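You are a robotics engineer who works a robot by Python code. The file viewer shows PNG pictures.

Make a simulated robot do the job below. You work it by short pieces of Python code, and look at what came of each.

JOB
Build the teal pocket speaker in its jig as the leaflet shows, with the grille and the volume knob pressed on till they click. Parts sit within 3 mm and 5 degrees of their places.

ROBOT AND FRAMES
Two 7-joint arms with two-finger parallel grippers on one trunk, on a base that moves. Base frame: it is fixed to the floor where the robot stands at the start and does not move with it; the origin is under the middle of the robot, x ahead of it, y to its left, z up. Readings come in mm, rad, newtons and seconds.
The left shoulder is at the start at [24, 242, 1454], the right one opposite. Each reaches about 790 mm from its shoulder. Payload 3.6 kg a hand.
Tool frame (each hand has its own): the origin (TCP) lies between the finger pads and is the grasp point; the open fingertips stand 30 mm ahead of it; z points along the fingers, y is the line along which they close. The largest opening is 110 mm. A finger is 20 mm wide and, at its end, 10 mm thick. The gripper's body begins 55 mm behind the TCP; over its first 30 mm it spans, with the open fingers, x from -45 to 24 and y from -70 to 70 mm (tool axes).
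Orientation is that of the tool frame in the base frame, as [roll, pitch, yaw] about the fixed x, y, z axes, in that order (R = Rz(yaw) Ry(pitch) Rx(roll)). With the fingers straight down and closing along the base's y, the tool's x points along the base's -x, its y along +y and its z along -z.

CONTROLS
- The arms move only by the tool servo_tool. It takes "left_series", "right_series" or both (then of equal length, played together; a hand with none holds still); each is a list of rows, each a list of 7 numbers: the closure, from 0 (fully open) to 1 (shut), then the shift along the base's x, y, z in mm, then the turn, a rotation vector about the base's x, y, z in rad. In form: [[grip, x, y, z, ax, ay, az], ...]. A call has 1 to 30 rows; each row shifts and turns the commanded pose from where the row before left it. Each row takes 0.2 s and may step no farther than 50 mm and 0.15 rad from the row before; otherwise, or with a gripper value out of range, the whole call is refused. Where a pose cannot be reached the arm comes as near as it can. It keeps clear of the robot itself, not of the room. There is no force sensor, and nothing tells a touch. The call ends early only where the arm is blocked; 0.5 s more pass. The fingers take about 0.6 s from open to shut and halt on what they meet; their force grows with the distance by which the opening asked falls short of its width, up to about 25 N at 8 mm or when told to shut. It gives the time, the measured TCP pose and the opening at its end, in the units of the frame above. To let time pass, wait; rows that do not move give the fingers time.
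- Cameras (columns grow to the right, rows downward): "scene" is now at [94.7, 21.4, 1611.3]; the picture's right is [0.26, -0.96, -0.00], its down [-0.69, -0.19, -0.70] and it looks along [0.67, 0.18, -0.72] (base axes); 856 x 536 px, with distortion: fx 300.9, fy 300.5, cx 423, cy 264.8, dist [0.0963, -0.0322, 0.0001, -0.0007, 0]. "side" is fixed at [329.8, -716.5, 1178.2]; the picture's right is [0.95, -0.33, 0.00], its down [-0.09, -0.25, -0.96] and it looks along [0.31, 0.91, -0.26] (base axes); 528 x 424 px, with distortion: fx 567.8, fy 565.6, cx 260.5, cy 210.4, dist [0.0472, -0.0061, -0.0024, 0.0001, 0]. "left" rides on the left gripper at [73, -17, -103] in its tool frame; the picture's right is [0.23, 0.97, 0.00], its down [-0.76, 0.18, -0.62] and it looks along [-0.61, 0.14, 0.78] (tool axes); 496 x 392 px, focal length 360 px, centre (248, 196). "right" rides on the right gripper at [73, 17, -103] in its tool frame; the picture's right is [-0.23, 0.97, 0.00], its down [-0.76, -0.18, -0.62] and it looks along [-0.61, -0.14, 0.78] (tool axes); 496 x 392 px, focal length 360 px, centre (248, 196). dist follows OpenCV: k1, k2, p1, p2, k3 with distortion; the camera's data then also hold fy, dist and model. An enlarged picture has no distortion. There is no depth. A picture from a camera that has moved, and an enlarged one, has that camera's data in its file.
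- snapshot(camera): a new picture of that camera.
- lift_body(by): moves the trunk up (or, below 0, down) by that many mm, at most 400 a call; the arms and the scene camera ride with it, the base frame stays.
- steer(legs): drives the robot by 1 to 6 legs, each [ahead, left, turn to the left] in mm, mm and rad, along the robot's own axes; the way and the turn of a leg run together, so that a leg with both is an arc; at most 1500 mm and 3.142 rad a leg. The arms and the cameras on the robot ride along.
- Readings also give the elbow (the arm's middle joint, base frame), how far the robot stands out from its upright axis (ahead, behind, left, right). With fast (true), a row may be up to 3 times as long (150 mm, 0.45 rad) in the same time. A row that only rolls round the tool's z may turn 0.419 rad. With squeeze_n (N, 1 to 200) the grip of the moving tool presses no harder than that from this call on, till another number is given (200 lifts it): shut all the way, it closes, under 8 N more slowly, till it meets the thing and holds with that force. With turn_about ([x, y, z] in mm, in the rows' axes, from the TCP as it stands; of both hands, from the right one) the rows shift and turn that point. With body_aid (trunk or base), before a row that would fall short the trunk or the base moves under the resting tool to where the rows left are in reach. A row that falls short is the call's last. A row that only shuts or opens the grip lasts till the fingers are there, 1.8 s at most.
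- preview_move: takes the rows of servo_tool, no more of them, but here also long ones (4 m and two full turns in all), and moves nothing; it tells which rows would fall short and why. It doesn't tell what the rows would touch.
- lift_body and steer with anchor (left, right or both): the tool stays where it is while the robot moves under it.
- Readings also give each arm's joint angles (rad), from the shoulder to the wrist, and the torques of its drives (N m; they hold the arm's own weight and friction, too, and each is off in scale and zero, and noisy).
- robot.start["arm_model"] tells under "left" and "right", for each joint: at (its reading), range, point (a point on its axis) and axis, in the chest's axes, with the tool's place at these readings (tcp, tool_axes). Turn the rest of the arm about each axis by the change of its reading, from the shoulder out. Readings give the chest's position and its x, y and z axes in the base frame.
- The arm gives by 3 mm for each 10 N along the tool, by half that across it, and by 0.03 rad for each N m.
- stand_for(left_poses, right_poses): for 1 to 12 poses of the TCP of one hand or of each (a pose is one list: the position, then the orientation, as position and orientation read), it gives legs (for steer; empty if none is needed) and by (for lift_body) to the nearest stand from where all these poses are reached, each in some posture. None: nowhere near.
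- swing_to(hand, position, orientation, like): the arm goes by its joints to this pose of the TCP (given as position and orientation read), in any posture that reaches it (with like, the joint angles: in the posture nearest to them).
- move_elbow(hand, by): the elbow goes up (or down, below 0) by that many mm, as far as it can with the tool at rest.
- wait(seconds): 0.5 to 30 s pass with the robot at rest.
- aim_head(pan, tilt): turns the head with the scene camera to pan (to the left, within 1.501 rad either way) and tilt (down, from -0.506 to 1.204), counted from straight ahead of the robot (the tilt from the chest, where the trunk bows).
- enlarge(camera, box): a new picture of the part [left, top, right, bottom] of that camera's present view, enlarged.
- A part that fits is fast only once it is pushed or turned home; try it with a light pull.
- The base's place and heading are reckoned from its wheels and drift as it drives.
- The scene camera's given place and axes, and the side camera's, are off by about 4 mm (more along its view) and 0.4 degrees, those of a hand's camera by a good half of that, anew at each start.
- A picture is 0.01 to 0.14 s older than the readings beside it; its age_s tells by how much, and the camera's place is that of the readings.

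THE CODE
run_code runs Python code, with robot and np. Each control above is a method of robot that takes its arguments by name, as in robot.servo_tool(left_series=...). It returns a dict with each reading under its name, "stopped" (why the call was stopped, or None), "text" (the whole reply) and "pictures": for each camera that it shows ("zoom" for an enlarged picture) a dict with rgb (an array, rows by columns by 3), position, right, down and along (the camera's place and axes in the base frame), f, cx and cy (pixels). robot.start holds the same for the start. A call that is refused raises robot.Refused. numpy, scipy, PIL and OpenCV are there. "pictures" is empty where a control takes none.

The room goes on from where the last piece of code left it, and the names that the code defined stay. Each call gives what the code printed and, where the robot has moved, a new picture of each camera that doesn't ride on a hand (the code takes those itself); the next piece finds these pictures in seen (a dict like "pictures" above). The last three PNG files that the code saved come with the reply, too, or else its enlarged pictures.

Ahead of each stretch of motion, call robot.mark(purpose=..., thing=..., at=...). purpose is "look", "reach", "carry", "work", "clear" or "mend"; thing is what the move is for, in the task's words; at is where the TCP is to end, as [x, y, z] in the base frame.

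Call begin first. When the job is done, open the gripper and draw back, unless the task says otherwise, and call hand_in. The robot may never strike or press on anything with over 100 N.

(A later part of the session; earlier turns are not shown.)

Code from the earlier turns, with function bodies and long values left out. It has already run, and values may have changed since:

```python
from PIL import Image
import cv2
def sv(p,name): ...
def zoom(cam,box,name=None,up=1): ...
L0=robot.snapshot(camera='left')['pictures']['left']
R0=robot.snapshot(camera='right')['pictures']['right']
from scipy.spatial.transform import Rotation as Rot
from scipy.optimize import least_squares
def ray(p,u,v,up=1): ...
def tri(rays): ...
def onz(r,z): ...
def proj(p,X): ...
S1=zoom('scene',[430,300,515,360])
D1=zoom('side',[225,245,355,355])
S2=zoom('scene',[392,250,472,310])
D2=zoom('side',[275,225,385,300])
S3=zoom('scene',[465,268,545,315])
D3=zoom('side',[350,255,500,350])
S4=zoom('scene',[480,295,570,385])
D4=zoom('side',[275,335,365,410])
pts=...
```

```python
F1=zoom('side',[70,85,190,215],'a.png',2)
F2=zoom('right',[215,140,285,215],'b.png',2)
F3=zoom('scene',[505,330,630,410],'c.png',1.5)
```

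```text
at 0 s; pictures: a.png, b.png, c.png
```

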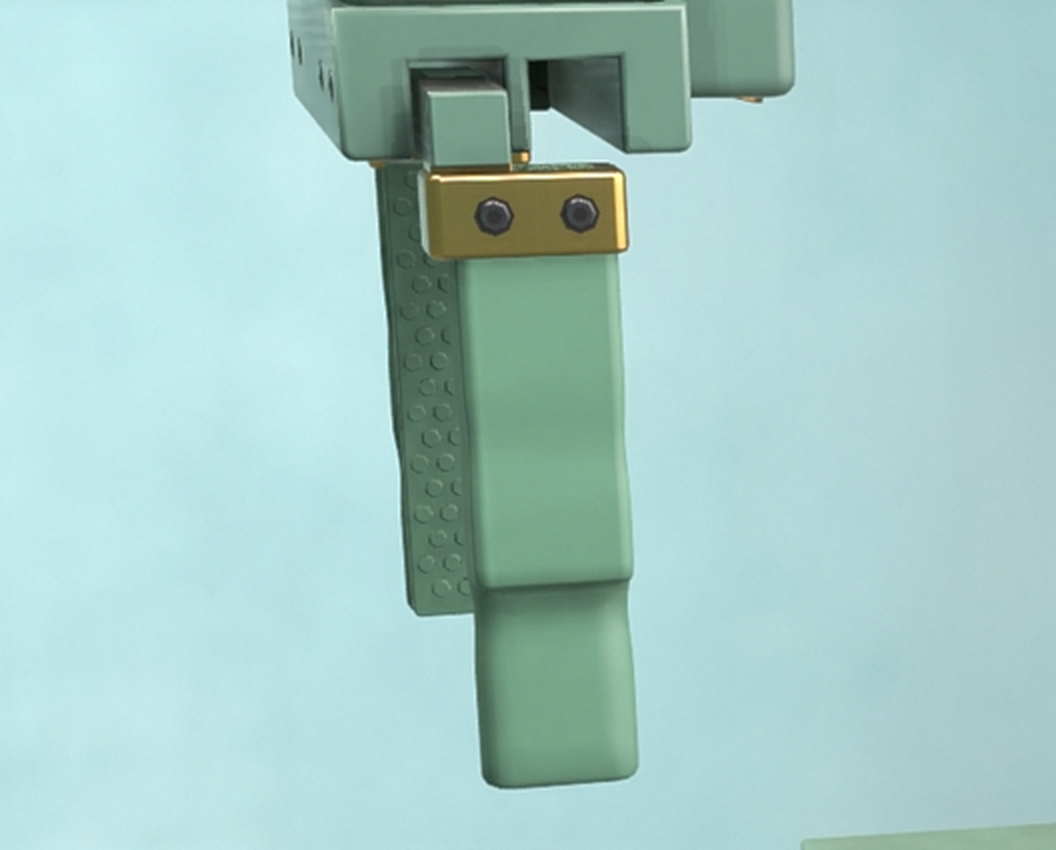

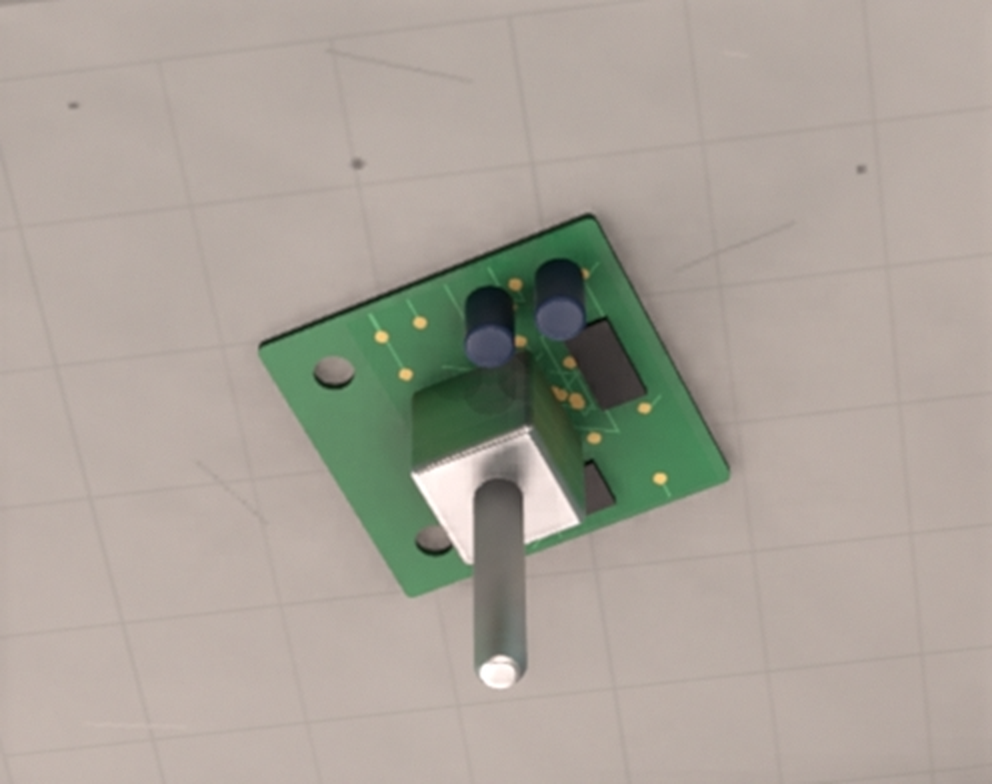

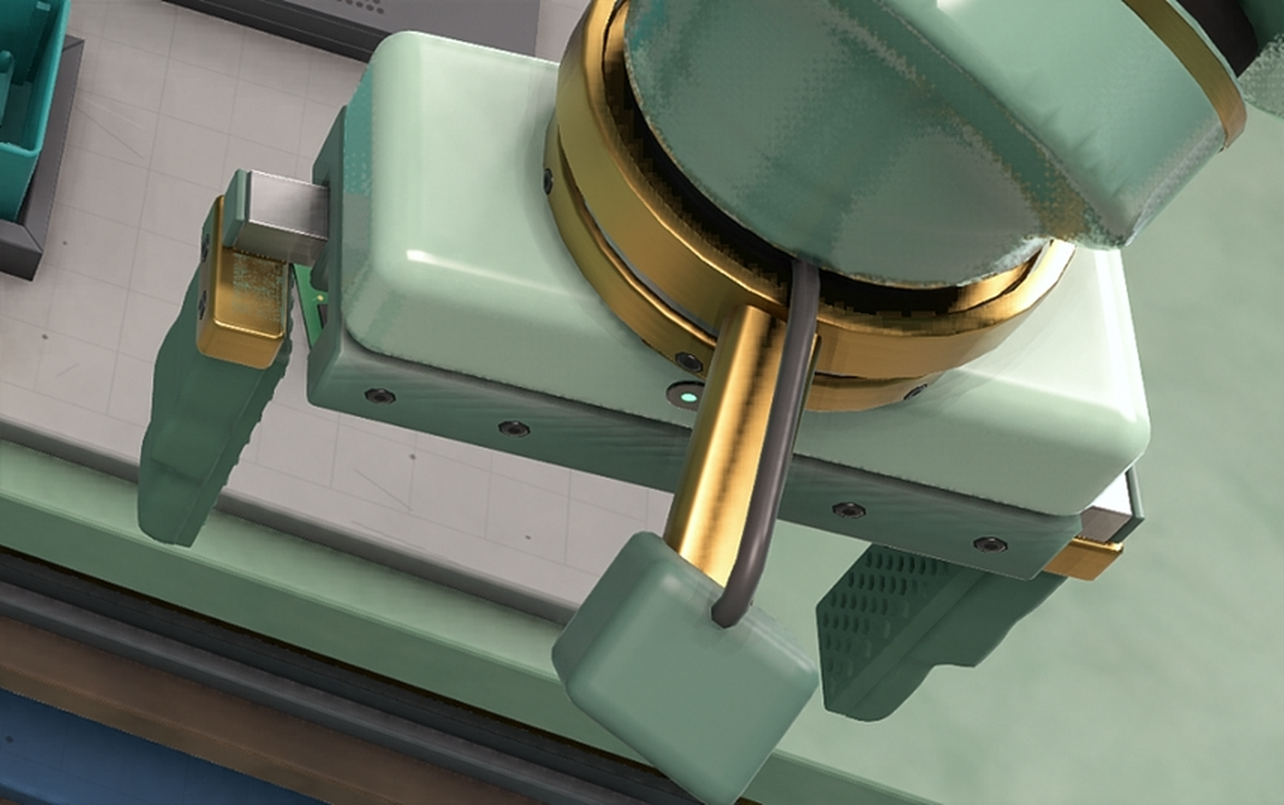

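```python
G1=zoom('right',[0,130,190,300],'a.png',2)
G2=zoom('right',[360,70,496,230],'b.png',2)
G3=zoom('right',[315,115,440,230],'c.png',2)
bp={'c_holeside_near':[(F2,259,346,2),(D4,370,711,2)],
'c_holeside_far':[(F2,410,599,2),(D4,707,583,2)],
'c_cap':[(F2,592,217,2),(D4,121,497,2)],
'h near':[(F2,334,372,2),(D4,384,652,2)],
'h far':[(F2,435,540,2),(D4,611,570,2)],
'shaft top':[(F2,499,674,2),(D4,422,108,2)],
'cube top a':[(F2,412,472,2),(D4,399,455,2)],
'cube top b':[(F2,530,430,2),(D4,307,386,2)],
'cap1':[(F2,490,346,2),(D4,256,478,2)],
'cap2':[(F2,560,319,2),(D4,207,437,2)],
'dot1':[(F2,357,163,2),(D4,95,663,2)],
'dot2':[(F2,861,169,2),(D4,28,353,2)],
}
for k,v in bp.items():
    print(k,*tri([ray(*a) for a in v]))
```

```text
c_holeside_near [ 556.58 -211.03  812.07] [0.2, 0.2]
c_holeside_far [ 597.25 -202.62  812.87] [0.0, 0.0]
c_cap [ 547.23 -168.55  812.75] [0.0, 0.0]
h near [ 561.61 -203.14  812.8 ] [0.1, 0.1]
h far [ 589.03 -197.39  812.84] [0.1, 0.1]
shaft top [ 572.19 -185.67  861.56] [0.1, 0.1]
cube top a [ 566.61 -194.59  828.82] [0.0, 0.0]
cube top b [ 563.2  -179.81  829.11] [0.3, 0.3]
cap1 [ 556.23 -182.82  821.48] [0.0, 0.0]
cap2 [ 554.41 -174.1   821.49] [0.0, 0.0]
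dot1 [ 534.77 -193.46  811.3 ] [0.0, 0.0]
dot2 [ 548.71 -137.18  811.54] [0.0, 0.0]
at 0 s; pictures: a.png, b.png, c.png
```

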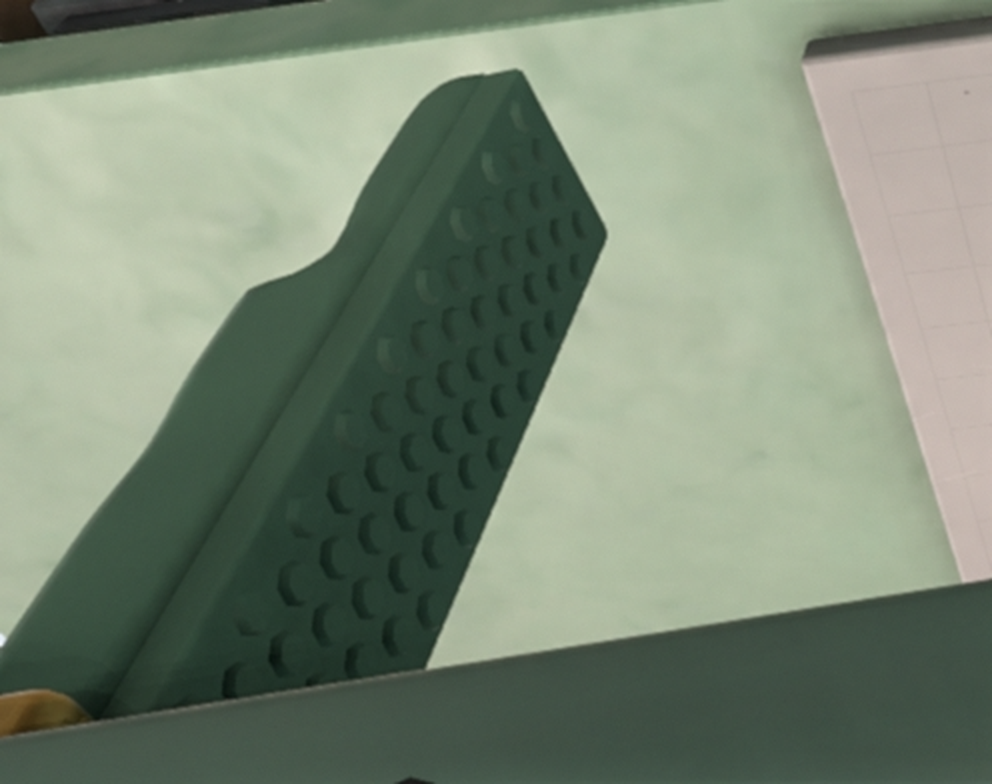

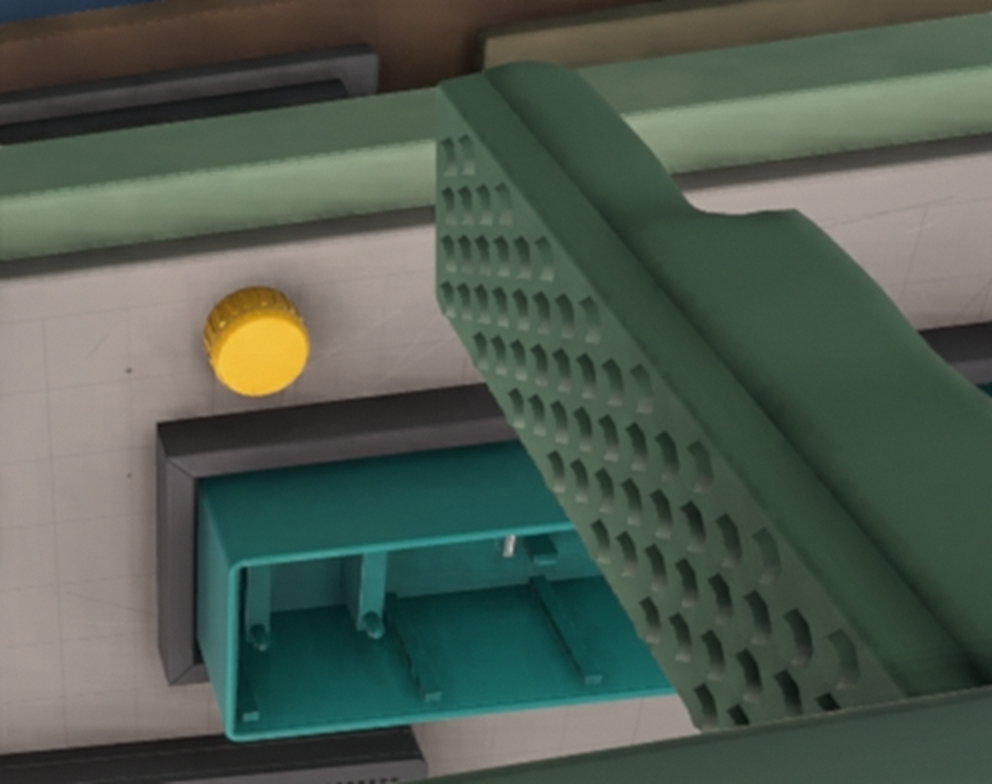

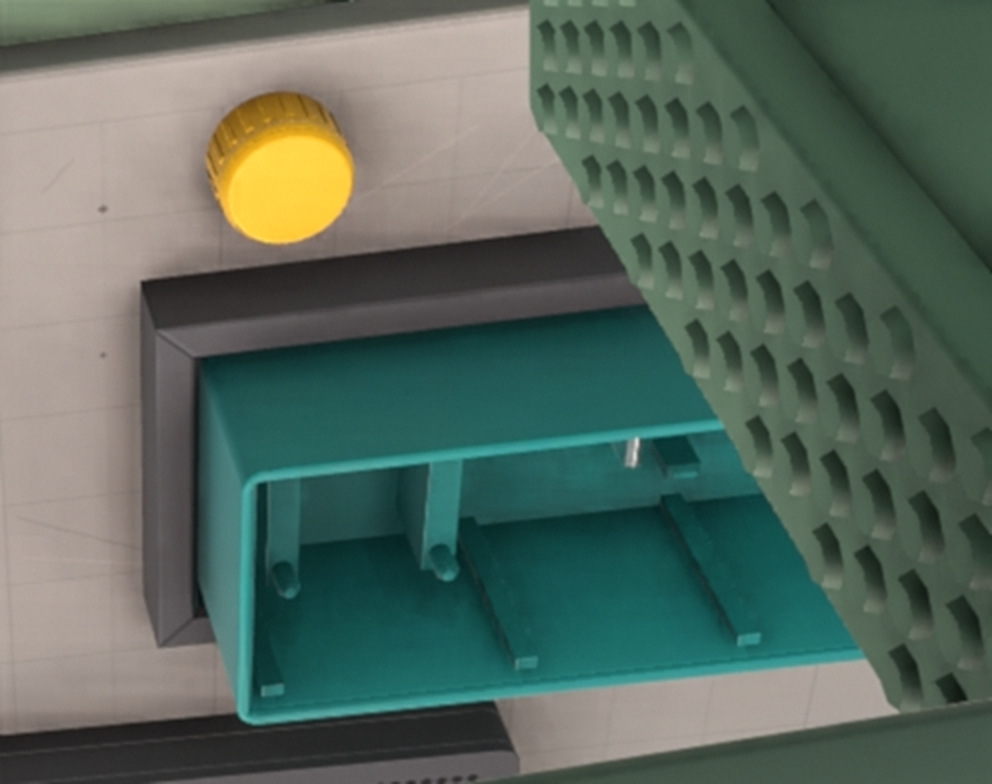

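```python
def Rm(o): return Rot.from_euler('xyz',o).as_matrix()
st=robot.start
Tp=np.array(st['right_position']);TR=Rm(st['right_orientation'])
def totool(r,Tp,TR): o,d=r; return TR.T@(o-Tp),TR.T@d
def onx(r,x): o,d=r; return o+d*(x-o[0])/d[0]
for nm,G,L in (('f-',G1,[(520,68),(480,74),(425,98),(335,250),(249,290),(145,452),(0,660),(105,718),(160,708)]),('f+',G2,[(438,84),(487,70),(575,68),(695,208),(797,210),(930,345),(992,395),(905,697),(980,686)])):
    for u,v in L: print(nm,(u,v),onx(totool(ray(G,u,v,2),Tp,TR),10))
print('far tip corners',onx(totool(ray(G1,607,236,2),Tp,TR),-10),onx(totool(ray(G2,437,302,2),Tp,TR),-10))
ip={'peg L tip':[(S1,896,413,1.5),(G3,446,573,2)],'peg R tip':[(S1,1024,452,1.5),(G3,288,591,2)],
'rib5':[(S1,1074,384,1.5),(G3,272,690,2)],'rib4':[(S1,872,324,1.5),(G3,526,663,2),(D1,621,369,2)],'rib3':[(S1,701,274,1.5),(G3,748,638,2),(D1,559,290,2)],
'rib2':[(S1,489,212,1.5),(D1,487,201,2)],'rib1':[(S1,293,153,1.5),(D1,425,122,2)],
'rib3 bot':[(S1,678,381,1.5),(G3,671,497,2)],'rib2 bot':[(S1,474,319,1.5),(D1,487,391,2)],
'contact R far':[(S1,718,431,1.5),(G3,631,466,2),(D1,486,471,2)],'contact L far':[(S1,406,336,1.5),(D1,386,324,2)],
'lug R top':[(S1,677,402,1.5),(G3,682,470,2),(D1,492,453,2)],'lug L top':[(S1,452,334,1.5),(D1,420,344,2)],
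'sh fr':[(S1,1112,370,1.5),(G3,239,725,2),(D1,728,458,2)],
'knob':[(S4,380,573,1.5),(D1,217,665,2),(G3,285,188,2)]}
for k,v in ip.items(): print(k,*tri([ray(*a) for a in v]))
# battery
zb=811.7+9
print('batt end',tri([ray(D3,543,415,2),ray(S3,559,282,1.5)]), onz(ray(S3,244,203,1.5),zb), onz(ray(S3,558,282,1.5),zb), onz(ray(D3,543,415,2),zb))
print('batt rail',tri([ray(D3,453,421,2),ray(S3,476,323,1.5)]),tri([ray(D3,453,436,2),ray(S3,473,338,1.5)]))
```

```text
f- (520, 68) [ 10.   -57.28  31.24]
f- (480, 74) [ 10.   -61.54  31.81]
f- (425, 98) [ 10.   -66.27  29.31]
f- (335, 250) [ 10.   -65.43   5.4 ]
f- (249, 290) [ 10.   -71.63   1.93]
f- (145, 452) [ 10.   -70.99 -17.05]
f- (0, 660) [ 10.   -71.27 -35.79]
f- (105, 718) [ 10.   -60.29 -42.18]
f- (160, 708) [ 10.  -56.7 -42.1]
f+ (438, 84) [10.   55.3  30.01]
f+ (487, 70) [10.   59.18 30.58]
f+ (575, 68) [10.   64.78 27.66]
f+ (695, 208) [10.   64.19  3.79]
f+ (797, 210) [10.   69.33  1.01]
f+ (930, 345) [ 10.    69.08 -16.08]
f+ (992, 395) [ 10.    69.54 -21.63]
f+ (905, 697) [ 10.    55.28 -42.56]
f+ (980, 686) [ 10.    58.45 -42.64]
far tip corners [-10.   -57.84  31.57] [-10.    55.4   30.82]
peg L tip [613.99 -45.45 839.73] [0.9, 0.9]
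peg R tip [610.77 -73.25 840.78] [1.0, 1.0]
rib5 [619.64 -80.03 856.44] [0.6, 0.6]
rib4 [624.76 -36.31 855.4 ] [1.0, 0.3, 0.7]
rib3 [627.88   1.43 855.46] [1.1, 0.3, 0.9]
rib2 [631.88  49.59 855.18] [1.0, 1.0]
rib1 [635.68  95.11 855.61] [0.9, 0.9]
rib3 bot [625.06   1.13 816.87] [1.2, 1.2]
rib2 bot [631.74  49.18 813.8 ] [1.5, 1.5]
contact R far [609.29  -9.09 825.48] [1.5, 0.8, 0.8]
contact L far [615.06  62.81 825.47] [1.2, 1.2]
lug R top [614.45   0.69 824.02] [0.9, 0.6, 0.8]
lug L top [618.83  52.91 824.61] [1.1, 1.1]
sh fr [623.17 -87.   860.22] [0.9, 0.4, 0.5]
knob [537.83 -65.67 824.88] [1.2, 0.6, 0.7]
batt end (array([819.58, -53.6 , 821.16]), [1.1, 1.1]) [823.3   13.87 820.7 ] [818.47 -53.18 820.7 ] [822.03 -51.54 820.7 ]
batt rail (array([808.55, -38.22, 815.06]), [0.7, 0.7]) (array([808.24, -38.43, 811.34]), [1.3, 1.3])
at 0 s; pictures: none, as the robot has not moved
```

```python
def Rdown(psi): return Rot.from_euler('z',psi,degrees=True).as_matrix()@np.diag([-1.,1,-1])
def pose(p,psi): return [float(a) for a in p]+[float(a) for a in Rot.from_matrix(Rdown(psi)).as_euler('xyz')]
RP=[pose((821,-26,847),85),pose((821,-26,930),85),pose((605,21,850),85),pose((572,-186,853),12),pose((598,-62,865),85),pose((598,-62,960),85),pose((779,-9,860),85),pose((690,-130,848),85),pose((538,-65,845),0),pose((604,10,960),85)]
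LP=[pose((805,237,842),85),pose((805,237,930),85),pose((603,3,886),-5),pose((603,3,960),-5),pose((783,142,860),0),pose((713,125,850),-95),pose((606,30,890),-95)]
r=robot.stand_for(left_poses=LP,right_poses=RP); print(r['text'])
r=robot.stand_for(right_poses=RP); print(r['text'])
r=robot.stand_for(left_poses=LP); print(r['text'])
# table front edge
sc=robot.start['pictures']['scene']
for uv in [(281,305),(735,462),(680,273)]: print(onz(ray(sc,*uv),808))
print(onz(ray(sc,596,506),0))
```

```text
legs: [[300.0, 150.0, 0.0], [0.0, 0.0, -0.262]]
by: -300.0
legs: [[300.0, 0.0, 0.0], [0.0, 0.0, 0.262]]
by: -200.0
legs: [[225.0, 0.0, 0.0]]
by: -400.0
[554.36 623.41 808.  ]
[ 449.57 -587.71  808.  ]
[1047.18 -643.34  808.  ]
[ 474.33 -603.94    0.  ]
at 0 s; pictures: scene, side
```

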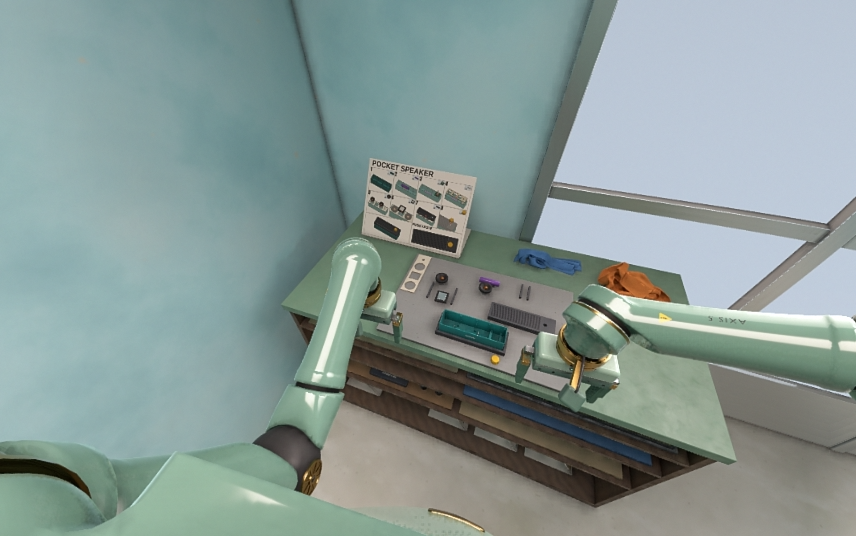

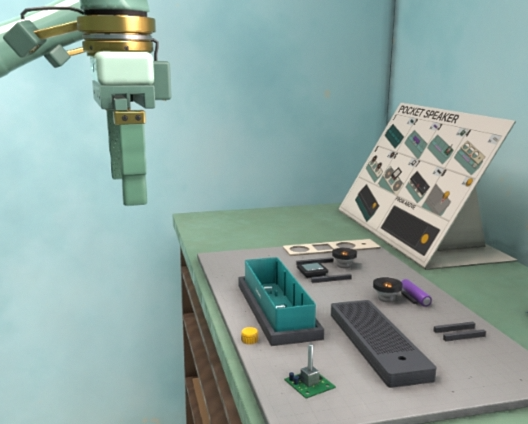

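```python
B=zoom('scene',[280,400,600,536],'a.png',1.5)
for uv in [(330,495),(380,510),(430,507),(460,512),(490,530),(520,535),(345,400)]:
    print(uv,onz(ray(sc,*uv),0),onz(ray(sc,*uv),300))
```

```text
(330, 495) [215.1  455.65   0.  ] [192.68 374.8  300.  ]
(380, 510) [223.19 236.99   0.  ] [199.27 196.85 300.  ]
(430, 507) [284.53  43.28   0.  ] [249.19  39.21 300.  ]
(460, 512) [302.17 -77.37   0.  ] [263.54 -58.98 300.  ]
(490, 530) [ 282.12 -199.2     0.  ] [ 247.22 -158.12  300.  ]
(520, 535) [ 299.86 -311.97    0.  ] [ 261.66 -249.9   300.  ]
(345, 400) [572.95 565.49   0.  ] [483.91 464.19 300.  ]
at 0 s; pictures: a.png
```

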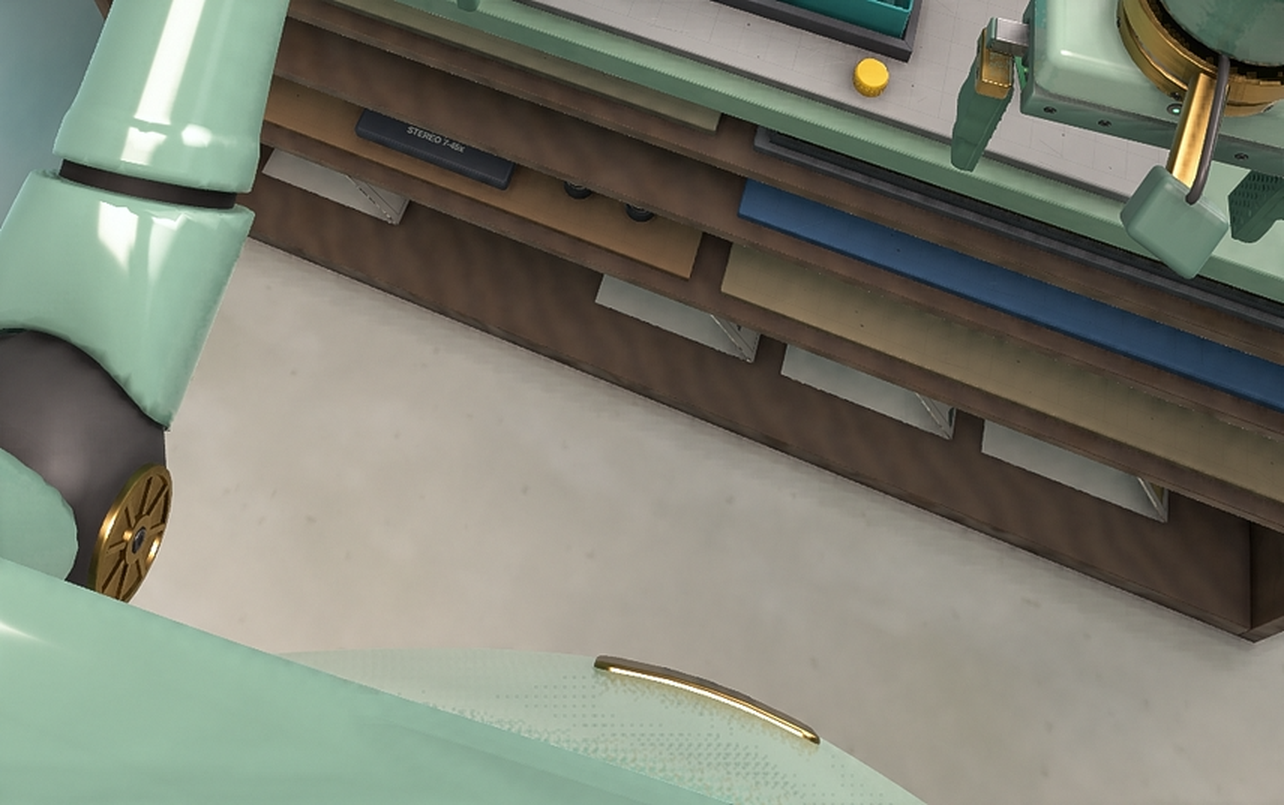

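```python
AM=robot.start['arm_model']
def fk(h,q,full=False):
    m=AM[h];R=np.eye(3);t=np.zeros(3);axs=[];ps=[]
    for i in range(7):
        a=np.array(m['axis'][i]);a=a/np.linalg.norm(a);p=np.array(m['point'][i])
        axs.append(R@a);ps.append(R@p+t)
        Ri=Rot.from_rotvec(a*(q[i]-m['at'][i])).as_matrix()
        t=t+R@(p-Ri@p);R=R@Ri
    P=R@np.array(m['tcp'])+t;RR=R@np.array(m['tool_axes']).T
    return (P,RR,np.array(axs),np.array(ps)) if full else (P,RR)
def ik(h,P,R,q0,it=60,marg=0.08):
    rg=np.array(AM[h]['range']);q=np.array(q0,float)
    for k in range(it):
        p,r,ax,ps=fk(h,q,True)
        e=np.r_[(P-p)/300,Rot.from_matrix(R@r.T).as_rotvec()]
        if np.linalg.norm(e)<1e-4:break
        J=np.r_[np.cross(ax,p-ps).T/300,ax.T]
        fr=np.ones(7)
        for _ in range(3):
            Jf=J*fr
            dq=Jf.T@np.linalg.solve(Jf@Jf.T+1e-3*np.eye(6),e)
            bad=((q+dq<rg[:,0]+marg)&(dq<0))|((q+dq>rg[:,1]-marg)&(dq>0))
            if not (bad&(fr>0)).any():break
            fr[bad]=0
        dq*=min(1,0.3/np.abs(dq).max()) if np.abs(dq).max()>0 else 1
        q=np.clip(q+dq,rg[:,0]+marg,rg[:,1]-marg)
    return q,np.linalg.norm(e[:3])*300,np.linalg.norm(e[3:])
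for h in ('left','right'):
    m=AM[h];p=np.array(m['point']);a=np.array(m['axis'])
    print(h,np.linalg.norm(p[3]-p[1]),np.linalg.norm(p[5]-p[3]),np.linalg.norm(p[5]-p[1]),np.degrees(np.arccos(a[4]@a[5])),np.degrees(np.arccos(a[5]@a[6])))
    q=np.array(m['at']);q[3]=0.1;print(np.linalg.norm(fk(h,q,True)[3][5]-p[1]))
for rows in ([[0,200,0,-200,0,0,0]],[[0,300,100,-220,0,0,1.48]],[[0,435,120,-230,0,0,1.48]]):
    print(robot.preview_move(right_series=rows)['text'])
for x in (560,600,640,680,720,760,800):
    print(x,robot.stand_for(right_poses=[pose((x,-240,850),0)])['text'].replace('\n',' '))
```

```text
left 313.33837939199213 289.5452641643444 437.36787719264436 59.98420647818164 59.98716687982833
602.2179001183165
right 313.3802323057407 289.44811279398596 418.1576736112827 59.99099264129169 59.98986716019924
602.1608122424478
right hand would fall short: row 1 (row 1: joint 7 at its end (1 is at the shoulder); short by 92.0 mm and 0.0 rad; the last pose is in reach with the trunk moved by -250.0 mm; with body_aid the robot looks for a place from which the rows are in reach)
right hand would fall short: row 1 (row 1: joint 7 at its end (1 is at the shoulder); short by 255.0 mm and 0.977 rad; the last pose is in reach with the trunk moved by -400.0 mm; with body_aid the robot looks for a place from which the rows are in reach)
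right hand would fall short: row 1 (row 1: joint 7 at its end (1 is at the shoulder); short by 367.0 mm and 1.082 rad; no clear posture reaches the last pose from here; it does with the base 300.0 mm ahead and 0.0 to the left and the trunk moved by -300.0; with body_aid the robot looks for a place from which the rows are in reach)
560 legs: [[75.0, 0.0, 0.0]] by: -200.0
600 legs: [] by: -400.0
640 legs: [] by: -500.0
680 legs: [[75.0, 0.0, 0.0]] by: -400.0
720 legs: [[75.0, 0.0, 0.0]] by: -500.0
760 legs: [[225.0, 0.0, 0.0]] by: -300.0
800 legs: [[225.0, 0.0, 0.0]] by: -400.0
at 0 s; pictures: scene, side
```

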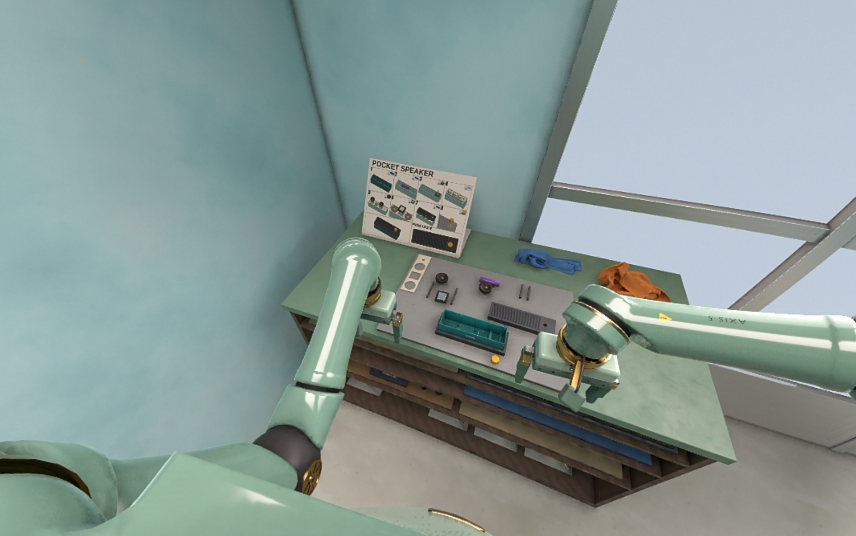

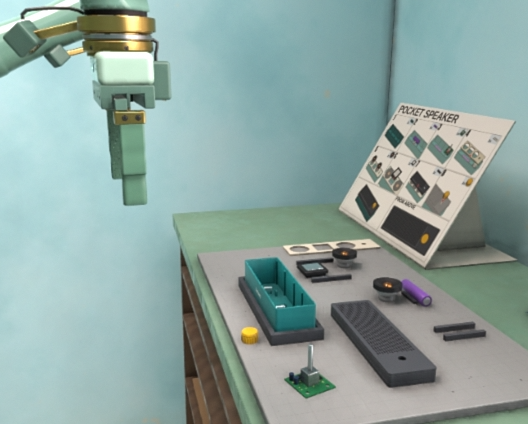

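```python
import re,time
p0=np.array(st['right_position'])
def pv(P,psi=-90):
    d=np.array(P)-p0
    return robot.preview_move(right_series=[[0,*map(float,d),0,0,float(np.radians(psi))]])['text']
t0=time.time()
for P in [(600,-242,1200),(620,-242,1240),(700,-242,1240)]:
    print(P,pv(P)[:260])
for x in (560,580,600,620,640,660,680,700,720):
    t=pv((x,-242,850)); print(x,t[38:240])
print(time.time()-t0)
```

```text
(600, -242, 1200) every row is in reach
(620, -242, 1240) every row is in reach
(700, -242, 1240) right hand would fall short: row 1 (row 1: the arm is stretched; short by 87.0 mm and 0.367 rad; no clear posture reaches the last pose from here; it does with the base 200.0 mm ahead and 0.0 to the left; with body_aid the robot looks for a place from which th
560 w 1: the arm is stretched; short by 81.0 mm and 0.401 rad; the last pose is in reach with the trunk moved by -200.0 mm; with body_aid the robot looks for a place from which the rows are in reach)
580 w 1: the arm is stretched; short by 97.0 mm and 0.489 rad; the last pose is in reach with the trunk moved by -250.0 mm; with body_aid the robot looks for a place from which the rows are in reach)
600 w 1: the arm is stretched; short by 114.0 mm and 0.559 rad; the last pose is in reach with the trunk moved by -250.0 mm; with body_aid the robot looks for a place from which the rows are in reach)
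620 w 1: the arm is stretched; short by 130.0 mm and 0.611 rad; the last pose is in reach with the trunk moved by -300.0 mm; with body_aid the robot looks for a place from which the rows are in reach)
640 w 1: the arm is stretched; short by 147.0 mm and 0.646 rad; the last pose is in reach with the trunk moved by -350.0 mm; with body_aid the robot looks for a place from which the rows are in reach)
660 w 1: the arm is stretched; short by 164.0 mm and 0.698 rad; the last pose is in reach with the trunk moved by -350.0 mm; with body_aid the robot looks for a place from which the rows are in reach)
680 w 1: the arm is stretched; short by 180.0 mm and 0.733 rad; the last pose is in reach with the trunk moved by -400.0 mm; with body_aid the robot looks for a place from which the rows are in reach)
700 w 1: the arm is stretched; short by 197.0 mm and 0.768 rad; the last pose is in reach with the trunk moved by -450.0 mm; with body_aid the robot looks for a place from which the rows are in reach)
720 w 1: the arm is stretched; short by 214.0 mm and 0.803 rad; the last pose is in reach with the trunk moved by -500.0 mm; with body_aid the robot looks for a place from which the rows are in reach)
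4.5330493450164795
at 0 s; pictures: scene, side
```

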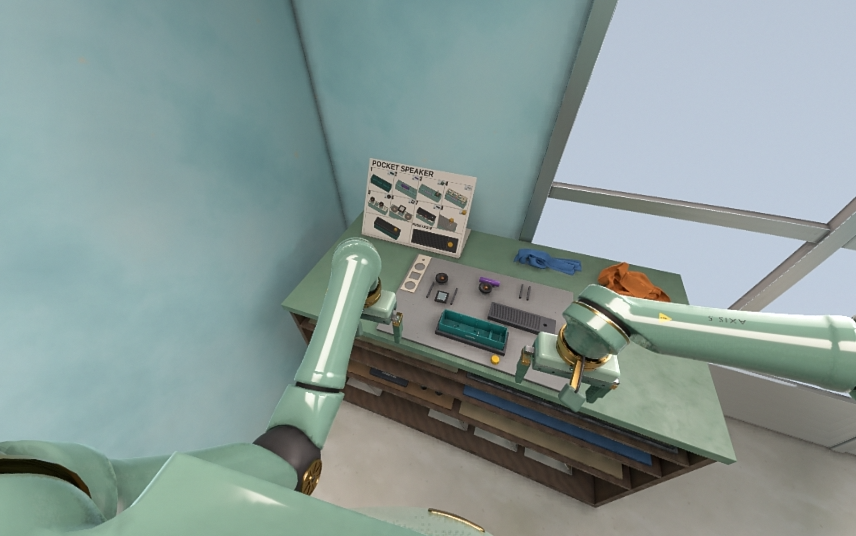

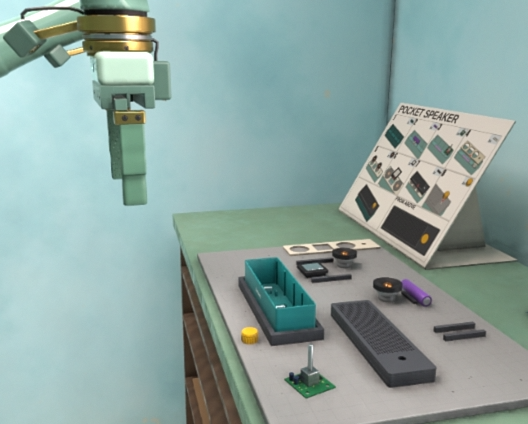

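```python
import pickle
SZ={'scene':(856,536),'side':(528,424),'left':(496,392),'right':(496,392)}
def tiles(cam,box,mag):
    W,H=SZ[cam];w,h=W/mag,H/mag
    l,t,r,b=box
    nx=max(1,int(np.ceil((r-l)/(w*0.92))));ny=max(1,int(np.ceil((b-t)/(h*0.92))))
    xs=np.linspace(l,r-w,nx) if nx>1 else [min(max(0,(l+r-w)/2),W-w)]
    ys=np.linspace(t,b-h,ny) if ny>1 else [min(max(0,(t+b-h)/2),H-h)]
    return [zoom(cam,[int(x),int(y),int(x+w),int(y+h)]) for y in ys for x in xs]
ZM=811.6
def ortho(ps,z=ZM,x0=480,x1=940,y0=-300,y1=300,res=0.25):
    xs=np.arange(x1,x0,-res);ys=np.arange(y1,y0,-res)
    Y,X=np.meshgrid(ys,xs);P=np.c_[X.ravel(),Y.ravel(),np.full(X.size,z)]
    out=np.zeros(X.shape+(3,),np.uint8);best=np.zeros(X.shape)
    for p in ps:
        uv=proj(p,P).astype(np.float32);H,W=p['rgb'].shape[:2]
        u=uv[:,0].reshape(X.shape);v=uv[:,1].reshape(X.shape)
        m=np.minimum(np.minimum(u,W-1-u),np.minimum(v,H-1-v))
        m[((P-p['position'])@p['along']).reshape(X.shape)<=0]=-1
        im=cv2.remap(p['rgb'],u,v,cv2.INTER_LINEAR)
        k=m>best;out[k]=im[k];best[k]=m[k]
    return out
V={}
t0=time.time()
V['scene0']=dict(cam='scene',t=tiles('scene',[372,250,600,400],6),ph=0)
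V['side0']=dict(cam='side',t=tiles('side',[195,230,528,424],4),ph=0)
V['right0']=dict(cam='right',t=tiles('right',[170,95,496,260],4),ph=0,P=np.array(st['right_position']),R=Rm(st['right_orientation']))
V['left0']=dict(cam='left',t=tiles('left',[0,70,290,250],4),ph=0,P=np.array(st['left_position']),R=Rm(st['left_orientation']))
print(time.time()-t0,[len(v['t']) for v in V.values()])
for k,n in (('scene0','a.png'),('side0','b.png'),('right0','c.png')):
    Image.fromarray(ortho(V[k]['t'],res=0.5)).save(n)
```

```text
14.204106092453003 [4, 6, 6, 6]
at 0 s; pictures: a.png, b.png, c.png
```

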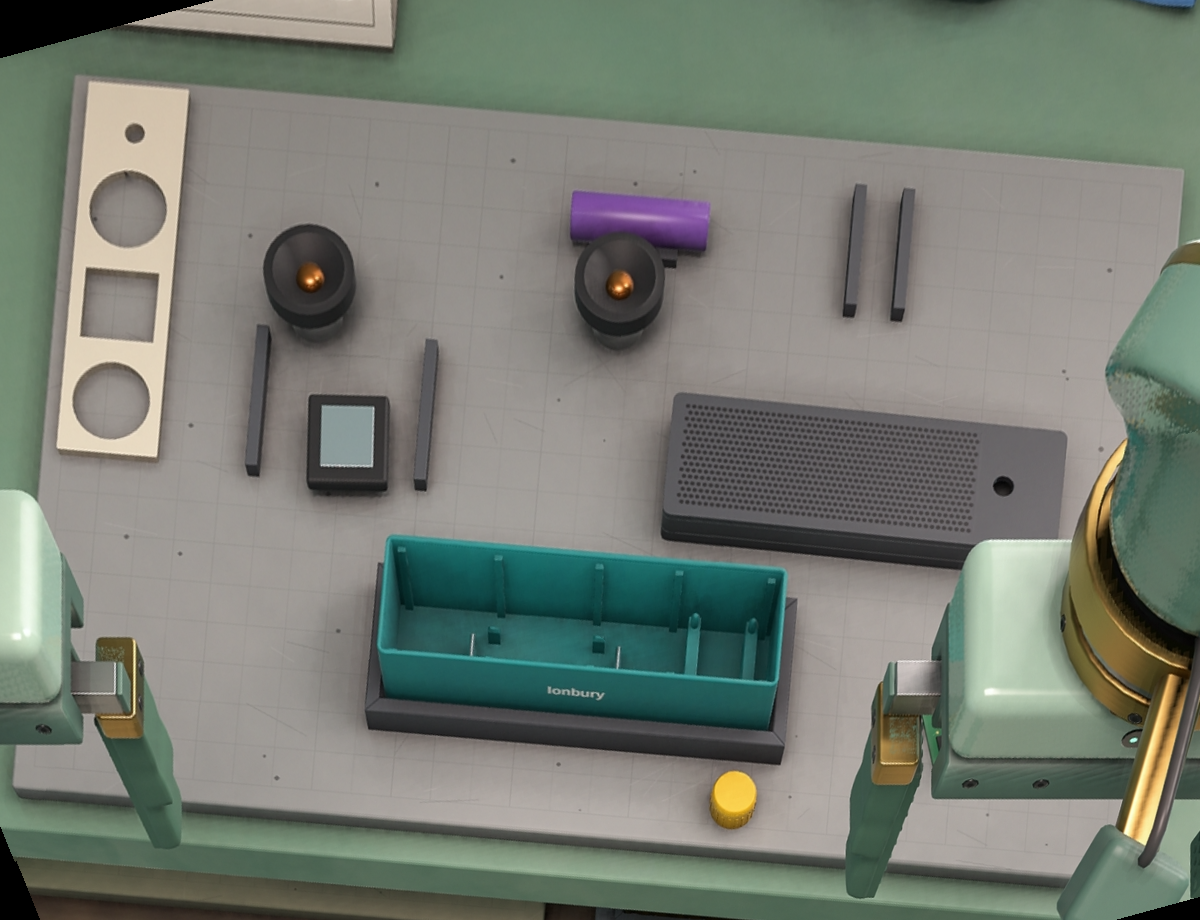

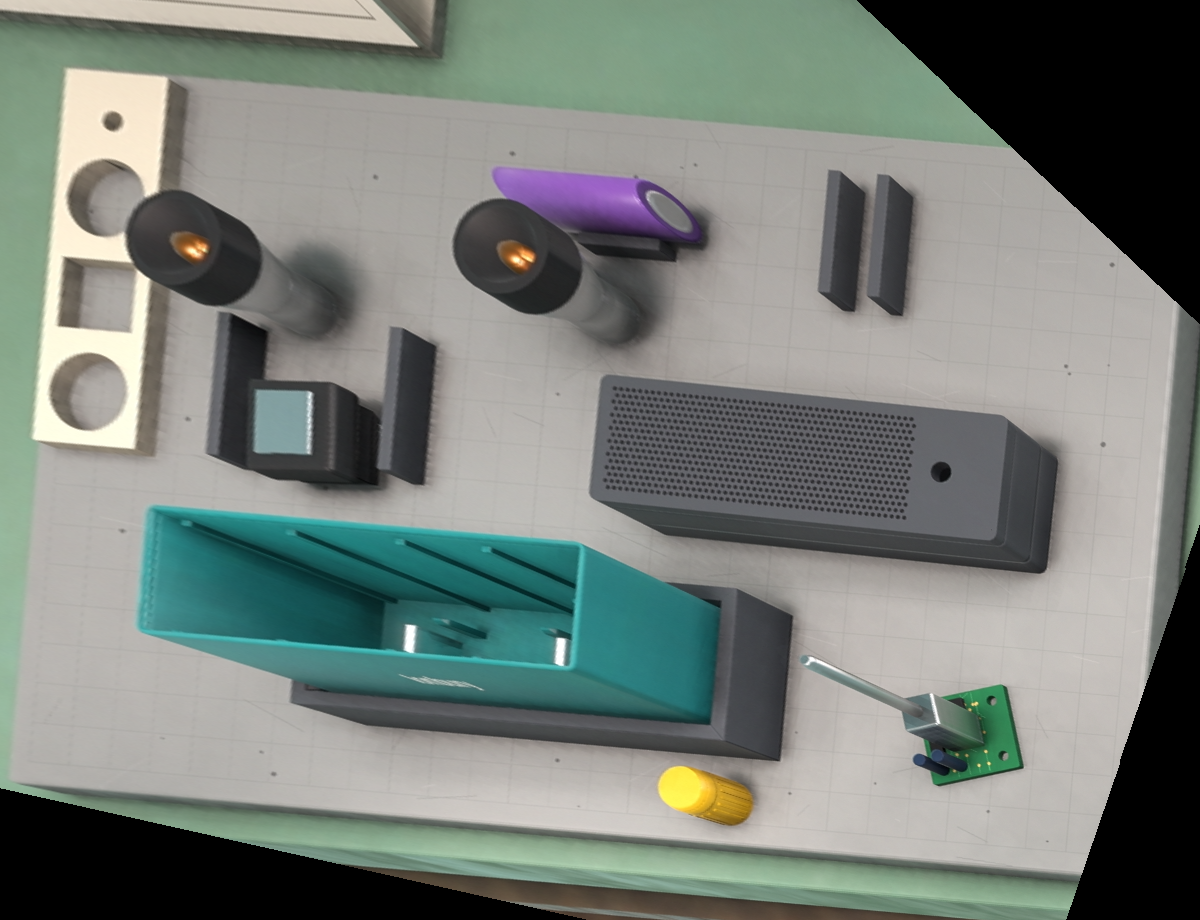

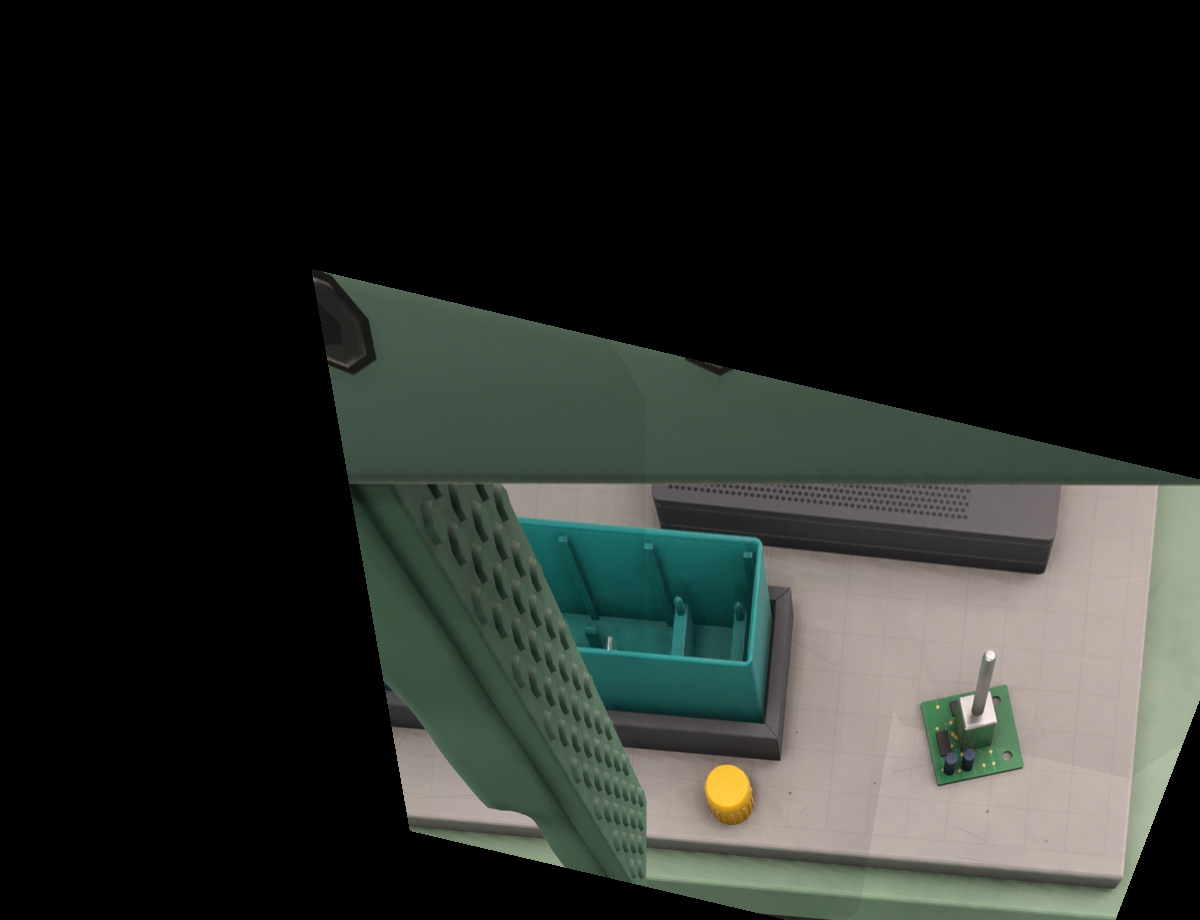

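```python
robot.mark(purpose='reach',thing='the battery',at=[821,-26,847])
r=robot.lift_body(by=-350,anchor='both');print(r['text']);last=r
```

```text
time: 1.0
left_position: [411.7, 226.7, 1060.3]
left_orientation: [3.141, -0.002, 3.141]
left_gripper_width: 110.1
left_joint angles: [0.298, -0.136, 0.075, 1.744, 0.99, -2.71, 1.051]
left_joint torques: [10.26, -2.0, -1.11, 4.91, 0.11, 0.15, -0.09]
left_elbow: [139.0, 202.8, 1153.1]
left hand out of reach, approached as far as the arm can: row 1
right_position: [386.2, -144.6, 1077.1]
right_orientation: [3.141, -0.001, 3.142]
right_gripper_width: 109.8
right_joint angles: [1.4, 0.595, -1.911, 1.834, -2.253, 1.41, -2.224]
right_joint torques: [13.77, 0.04, 7.01, 0.74, 0.15, 0.13, 0.07]
right_elbow: [292.4, -393.7, 1382.2]
trunk travel left (down, up): [-554.0, 209.0]
robot x, y, heading: [-1.4, 1.6, 0.001]
stands out: [470.0, 272.0, 302.0, 463.0]
chest position: [5.2, -0.2, 1441.1]
chest axes: [[0.9999, 0.0, -0.0141], [0.0, 1.0, -0.0002], [0.0141, 0.0002, 0.9999]]
head pan, tilt: [0.265, 0.798]
at 1 s; pictures: scene, side
```

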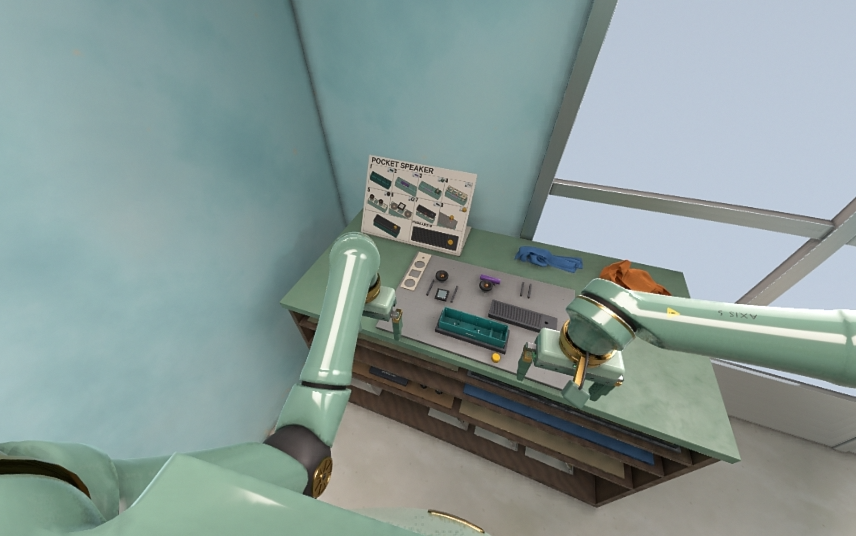

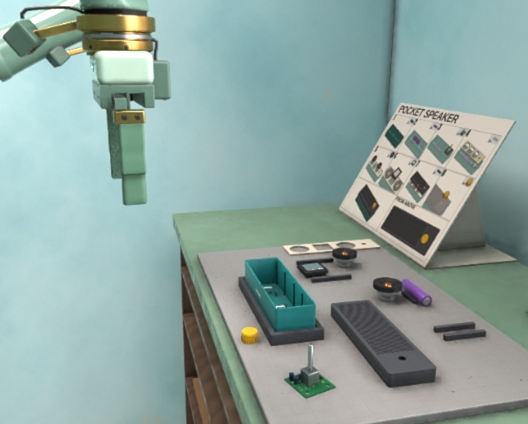

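```python
def swivel(h,q,Rc):
    p,r,ax,ps=fk(h,q,True);s,e,w=[Rc@a for a in (ps[1],ps[3],ps[5])]
    n=(w-s)/np.linalg.norm(w-s);dn=np.array([0,0,-1.]);dn-=n*(dn@n);dn/=np.linalg.norm(dn)
    out=np.cross(n,dn)*(1 if h=='left' else -1)
    return np.degrees(np.arctan2((e-s)@out,(e-s)@dn))
def iks(h,P,psi,Cp,Rc,sw,br,q0=None):
    Pc=Rc.T@(np.array(P,float)-Cp);Rr=Rc.T@Rdown(psi)
    def f(q):
        p,r=fk(h,q);return np.r_[(p-Pc)/200,Rot.from_matrix(r@Rr.T).as_rotvec(),np.radians(swivel(h,q,Rc)-sw)]
    best=None
    starts=[q0] if q0 is not None else [np.array([1.4,0.6,s3,1.5,a,br*1.6,0]) for s3 in (-1.6,1.6) for a in (-2,0,2)]
    for s in starts:
        o=least_squares(f,s,max_nfev=60)
        q=(o.x+np.pi)%(2*np.pi)-np.pi
        if o.cost<1e-6 and np.sign(q[5])==br and q[3]>0:
            rg=np.array(AM[h]['range']);m=np.minimum(q-rg[:,0],rg[:,1]-q).min()
            if best is None or m>best[1]:best=(q,m)
    return best
Cp0=np.array(r['chest position']);Rc0=np.array(r['chest axes']).T
print(swivel('left',r['left_joint angles'],Rc0),swivel('right',r['right_joint angles'],Rc0))
Cp1=np.array([270,40,1108.]);Rc1=Rot.from_euler('y',0.15).as_matrix()
t0=time.time()
for br in (-1,1):
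    print('branch',br)
    print('now',iks('left',(411,226,1060),0,Cp0,Rc0,80,br))
    for P,psi in [((810,237,842),85),((810,237,842),-95),((603,3,886),-5),((603,3,960),-5),((783,142,860),0),((713,125,850),-95),((606,30,890),-95)]:
        print(P,psi,iks('left',P,psi,Cp1,Rc1,85,br))
print(time.time()-t0)
```

```text
-9.696233535284717 100.00931849932051
branch -1
now (array([ 0.96,  0.78, -1.35,  1.74,  1.62, -1.71,  1.47]), np.float64(0.7703762000295229))
(810, 237, 842) 85 (array([ 1.53,  0.49, -1.49,  1.2 ,  1.99, -1.83,  2.77]), np.float64(0.23257191261840582))
(810, 237, 842) -95 (array([ 1.53,  0.49, -1.49,  1.2 ,  1.99, -1.82, -0.37]), np.float64(0.8697878452993977))
(603, 3, 886) -5 (array([ 1.61,  0.13, -1.55,  1.79,  2.1 , -1.95,  2.21]), np.float64(0.528864570686062))
(603, 3, 960) -5 (array([ 1.73,  0.12, -1.43,  1.79,  2.33, -2.11,  2.3 ]), np.float64(0.5196787248674735))
(783, 142, 860) 0 (array([ 1.57,  0.34, -1.51,  1.28,  2.03, -1.87,  1.54]), np.float64(0.7392023719855758))
(713, 125, 850) -95 (array([ 1.54,  0.42, -1.54,  1.62,  2.  , -1.87,  0.13]), np.float64(0.821996492268446))
(606, 30, 890) -95 (array([ 1.61,  0.21, -1.54,  1.86,  2.11, -1.96,  0.63]), np.float64(0.6148287152827172))
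branch 1
now (array([ 0.96,  0.78, -1.35,  1.74, -2.56,  1.71, -2.71]), np.float64(0.28752264991884413))
(810, 237, 842) 85 (array([ 1.53,  0.49, -1.49,  1.2 , -2.3 ,  1.82, -1.52]), np.float64(0.565135041889961))
(810, 237, 842) -95 (array([ 1.53,  0.49, -1.49,  1.2 , -2.3 ,  1.82,  1.62]), np.float64(0.565270085806064))
(603, 3, 886) -5 (array([ 1.61,  0.13, -1.55,  1.79, -2.32,  1.95, -2.2 ]), np.float64(0.5289802997830582))
(603, 3, 960) -5 (array([ 1.73,  0.12, -1.43,  1.79, -2.26,  2.11, -2.28]), np.float64(0.5197906705760862))
(783, 142, 860) 0 (array([ 1.57,  0.34, -1.51,  1.28, -2.3 ,  1.87, -2.79]), np.float64(0.20699181618043516))
(713, 125, 850) -95 (array([ 1.54,  0.42, -1.54,  1.62, -2.33,  1.87,  2.09]), np.float64(0.531375936269225))
(606, 30, 890) -95 (array([ 1.61,  0.21, -1.54,  1.86, -2.31,  1.96,  2.49]), np.float64(0.5162094652864635))
9.466475009918213
at 1 s; pictures: none, as the robot has not moved
```

```python
for uv in [(805,172),(905,2),(850,95),(725,90)]: print(onz(ray(L0,*uv,2),0))
sd=robot.start['pictures']['side']
print(tri([ray(sc,330,165),ray(sd,390,40)]))
o,d=ray(sc,292,0);o2,d2=ray(sd,391,5)
A=np.c_[d[:2],-d2[:2]];t=np.linalg.solve(A,(o2-o)[:2]);print(o+d*t[0])
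for sw in (60,70,80,95,110):
    b=iks('left',(411,250,1030),-95,Cp0,Rc0,sw,-1,np.array([0.96,0.78,-1.35,1.74,1.62,-1.71,-0.2]))
    print(sw,b,Cp0+Rc0@fk('left',b[0],True)[3][3])
```

```text
[666.59 810.39   0.  ]
[403.95 827.81   0.  ]
[538.52 818.45   0.  ]
[575.94 626.4    0.  ]
(array([1017.9 ,  552.34, 1153.63]), [89.7, 89.7])
[1208.8  740.7 1479.7]
60 (array([ 0.58,  0.68, -0.86,  1.68,  1.48, -1.93, -0.32]), np.float64(0.8378240690945362)) [ 177.65  420.73 1234.4 ]
70 (array([ 0.71,  0.75, -1.07,  1.68,  1.52, -1.79, -0.31]), np.float64(0.8377974185940693)) [ 193.23  436.02 1262.24]
80 (array([ 0.87,  0.8 , -1.3 ,  1.68,  1.55, -1.64, -0.31]), np.float64(0.8377793030009681)) [ 209.99  445.55 1291.9 ]
95 (array([ 1.14,  0.81, -1.68,  1.68,  1.6 , -1.4 , -0.31]), np.float64(0.8377796052742146)) [ 236.2   448.43 1337.85]
110 (array([ 1.4 ,  0.76, -2.05,  1.68,  1.66, -1.17, -0.32]), np.float64(0.5197229766316211)) [ 262.11  437.52 1382.76]
at 1 s; pictures: none, as the robot has not moved
```

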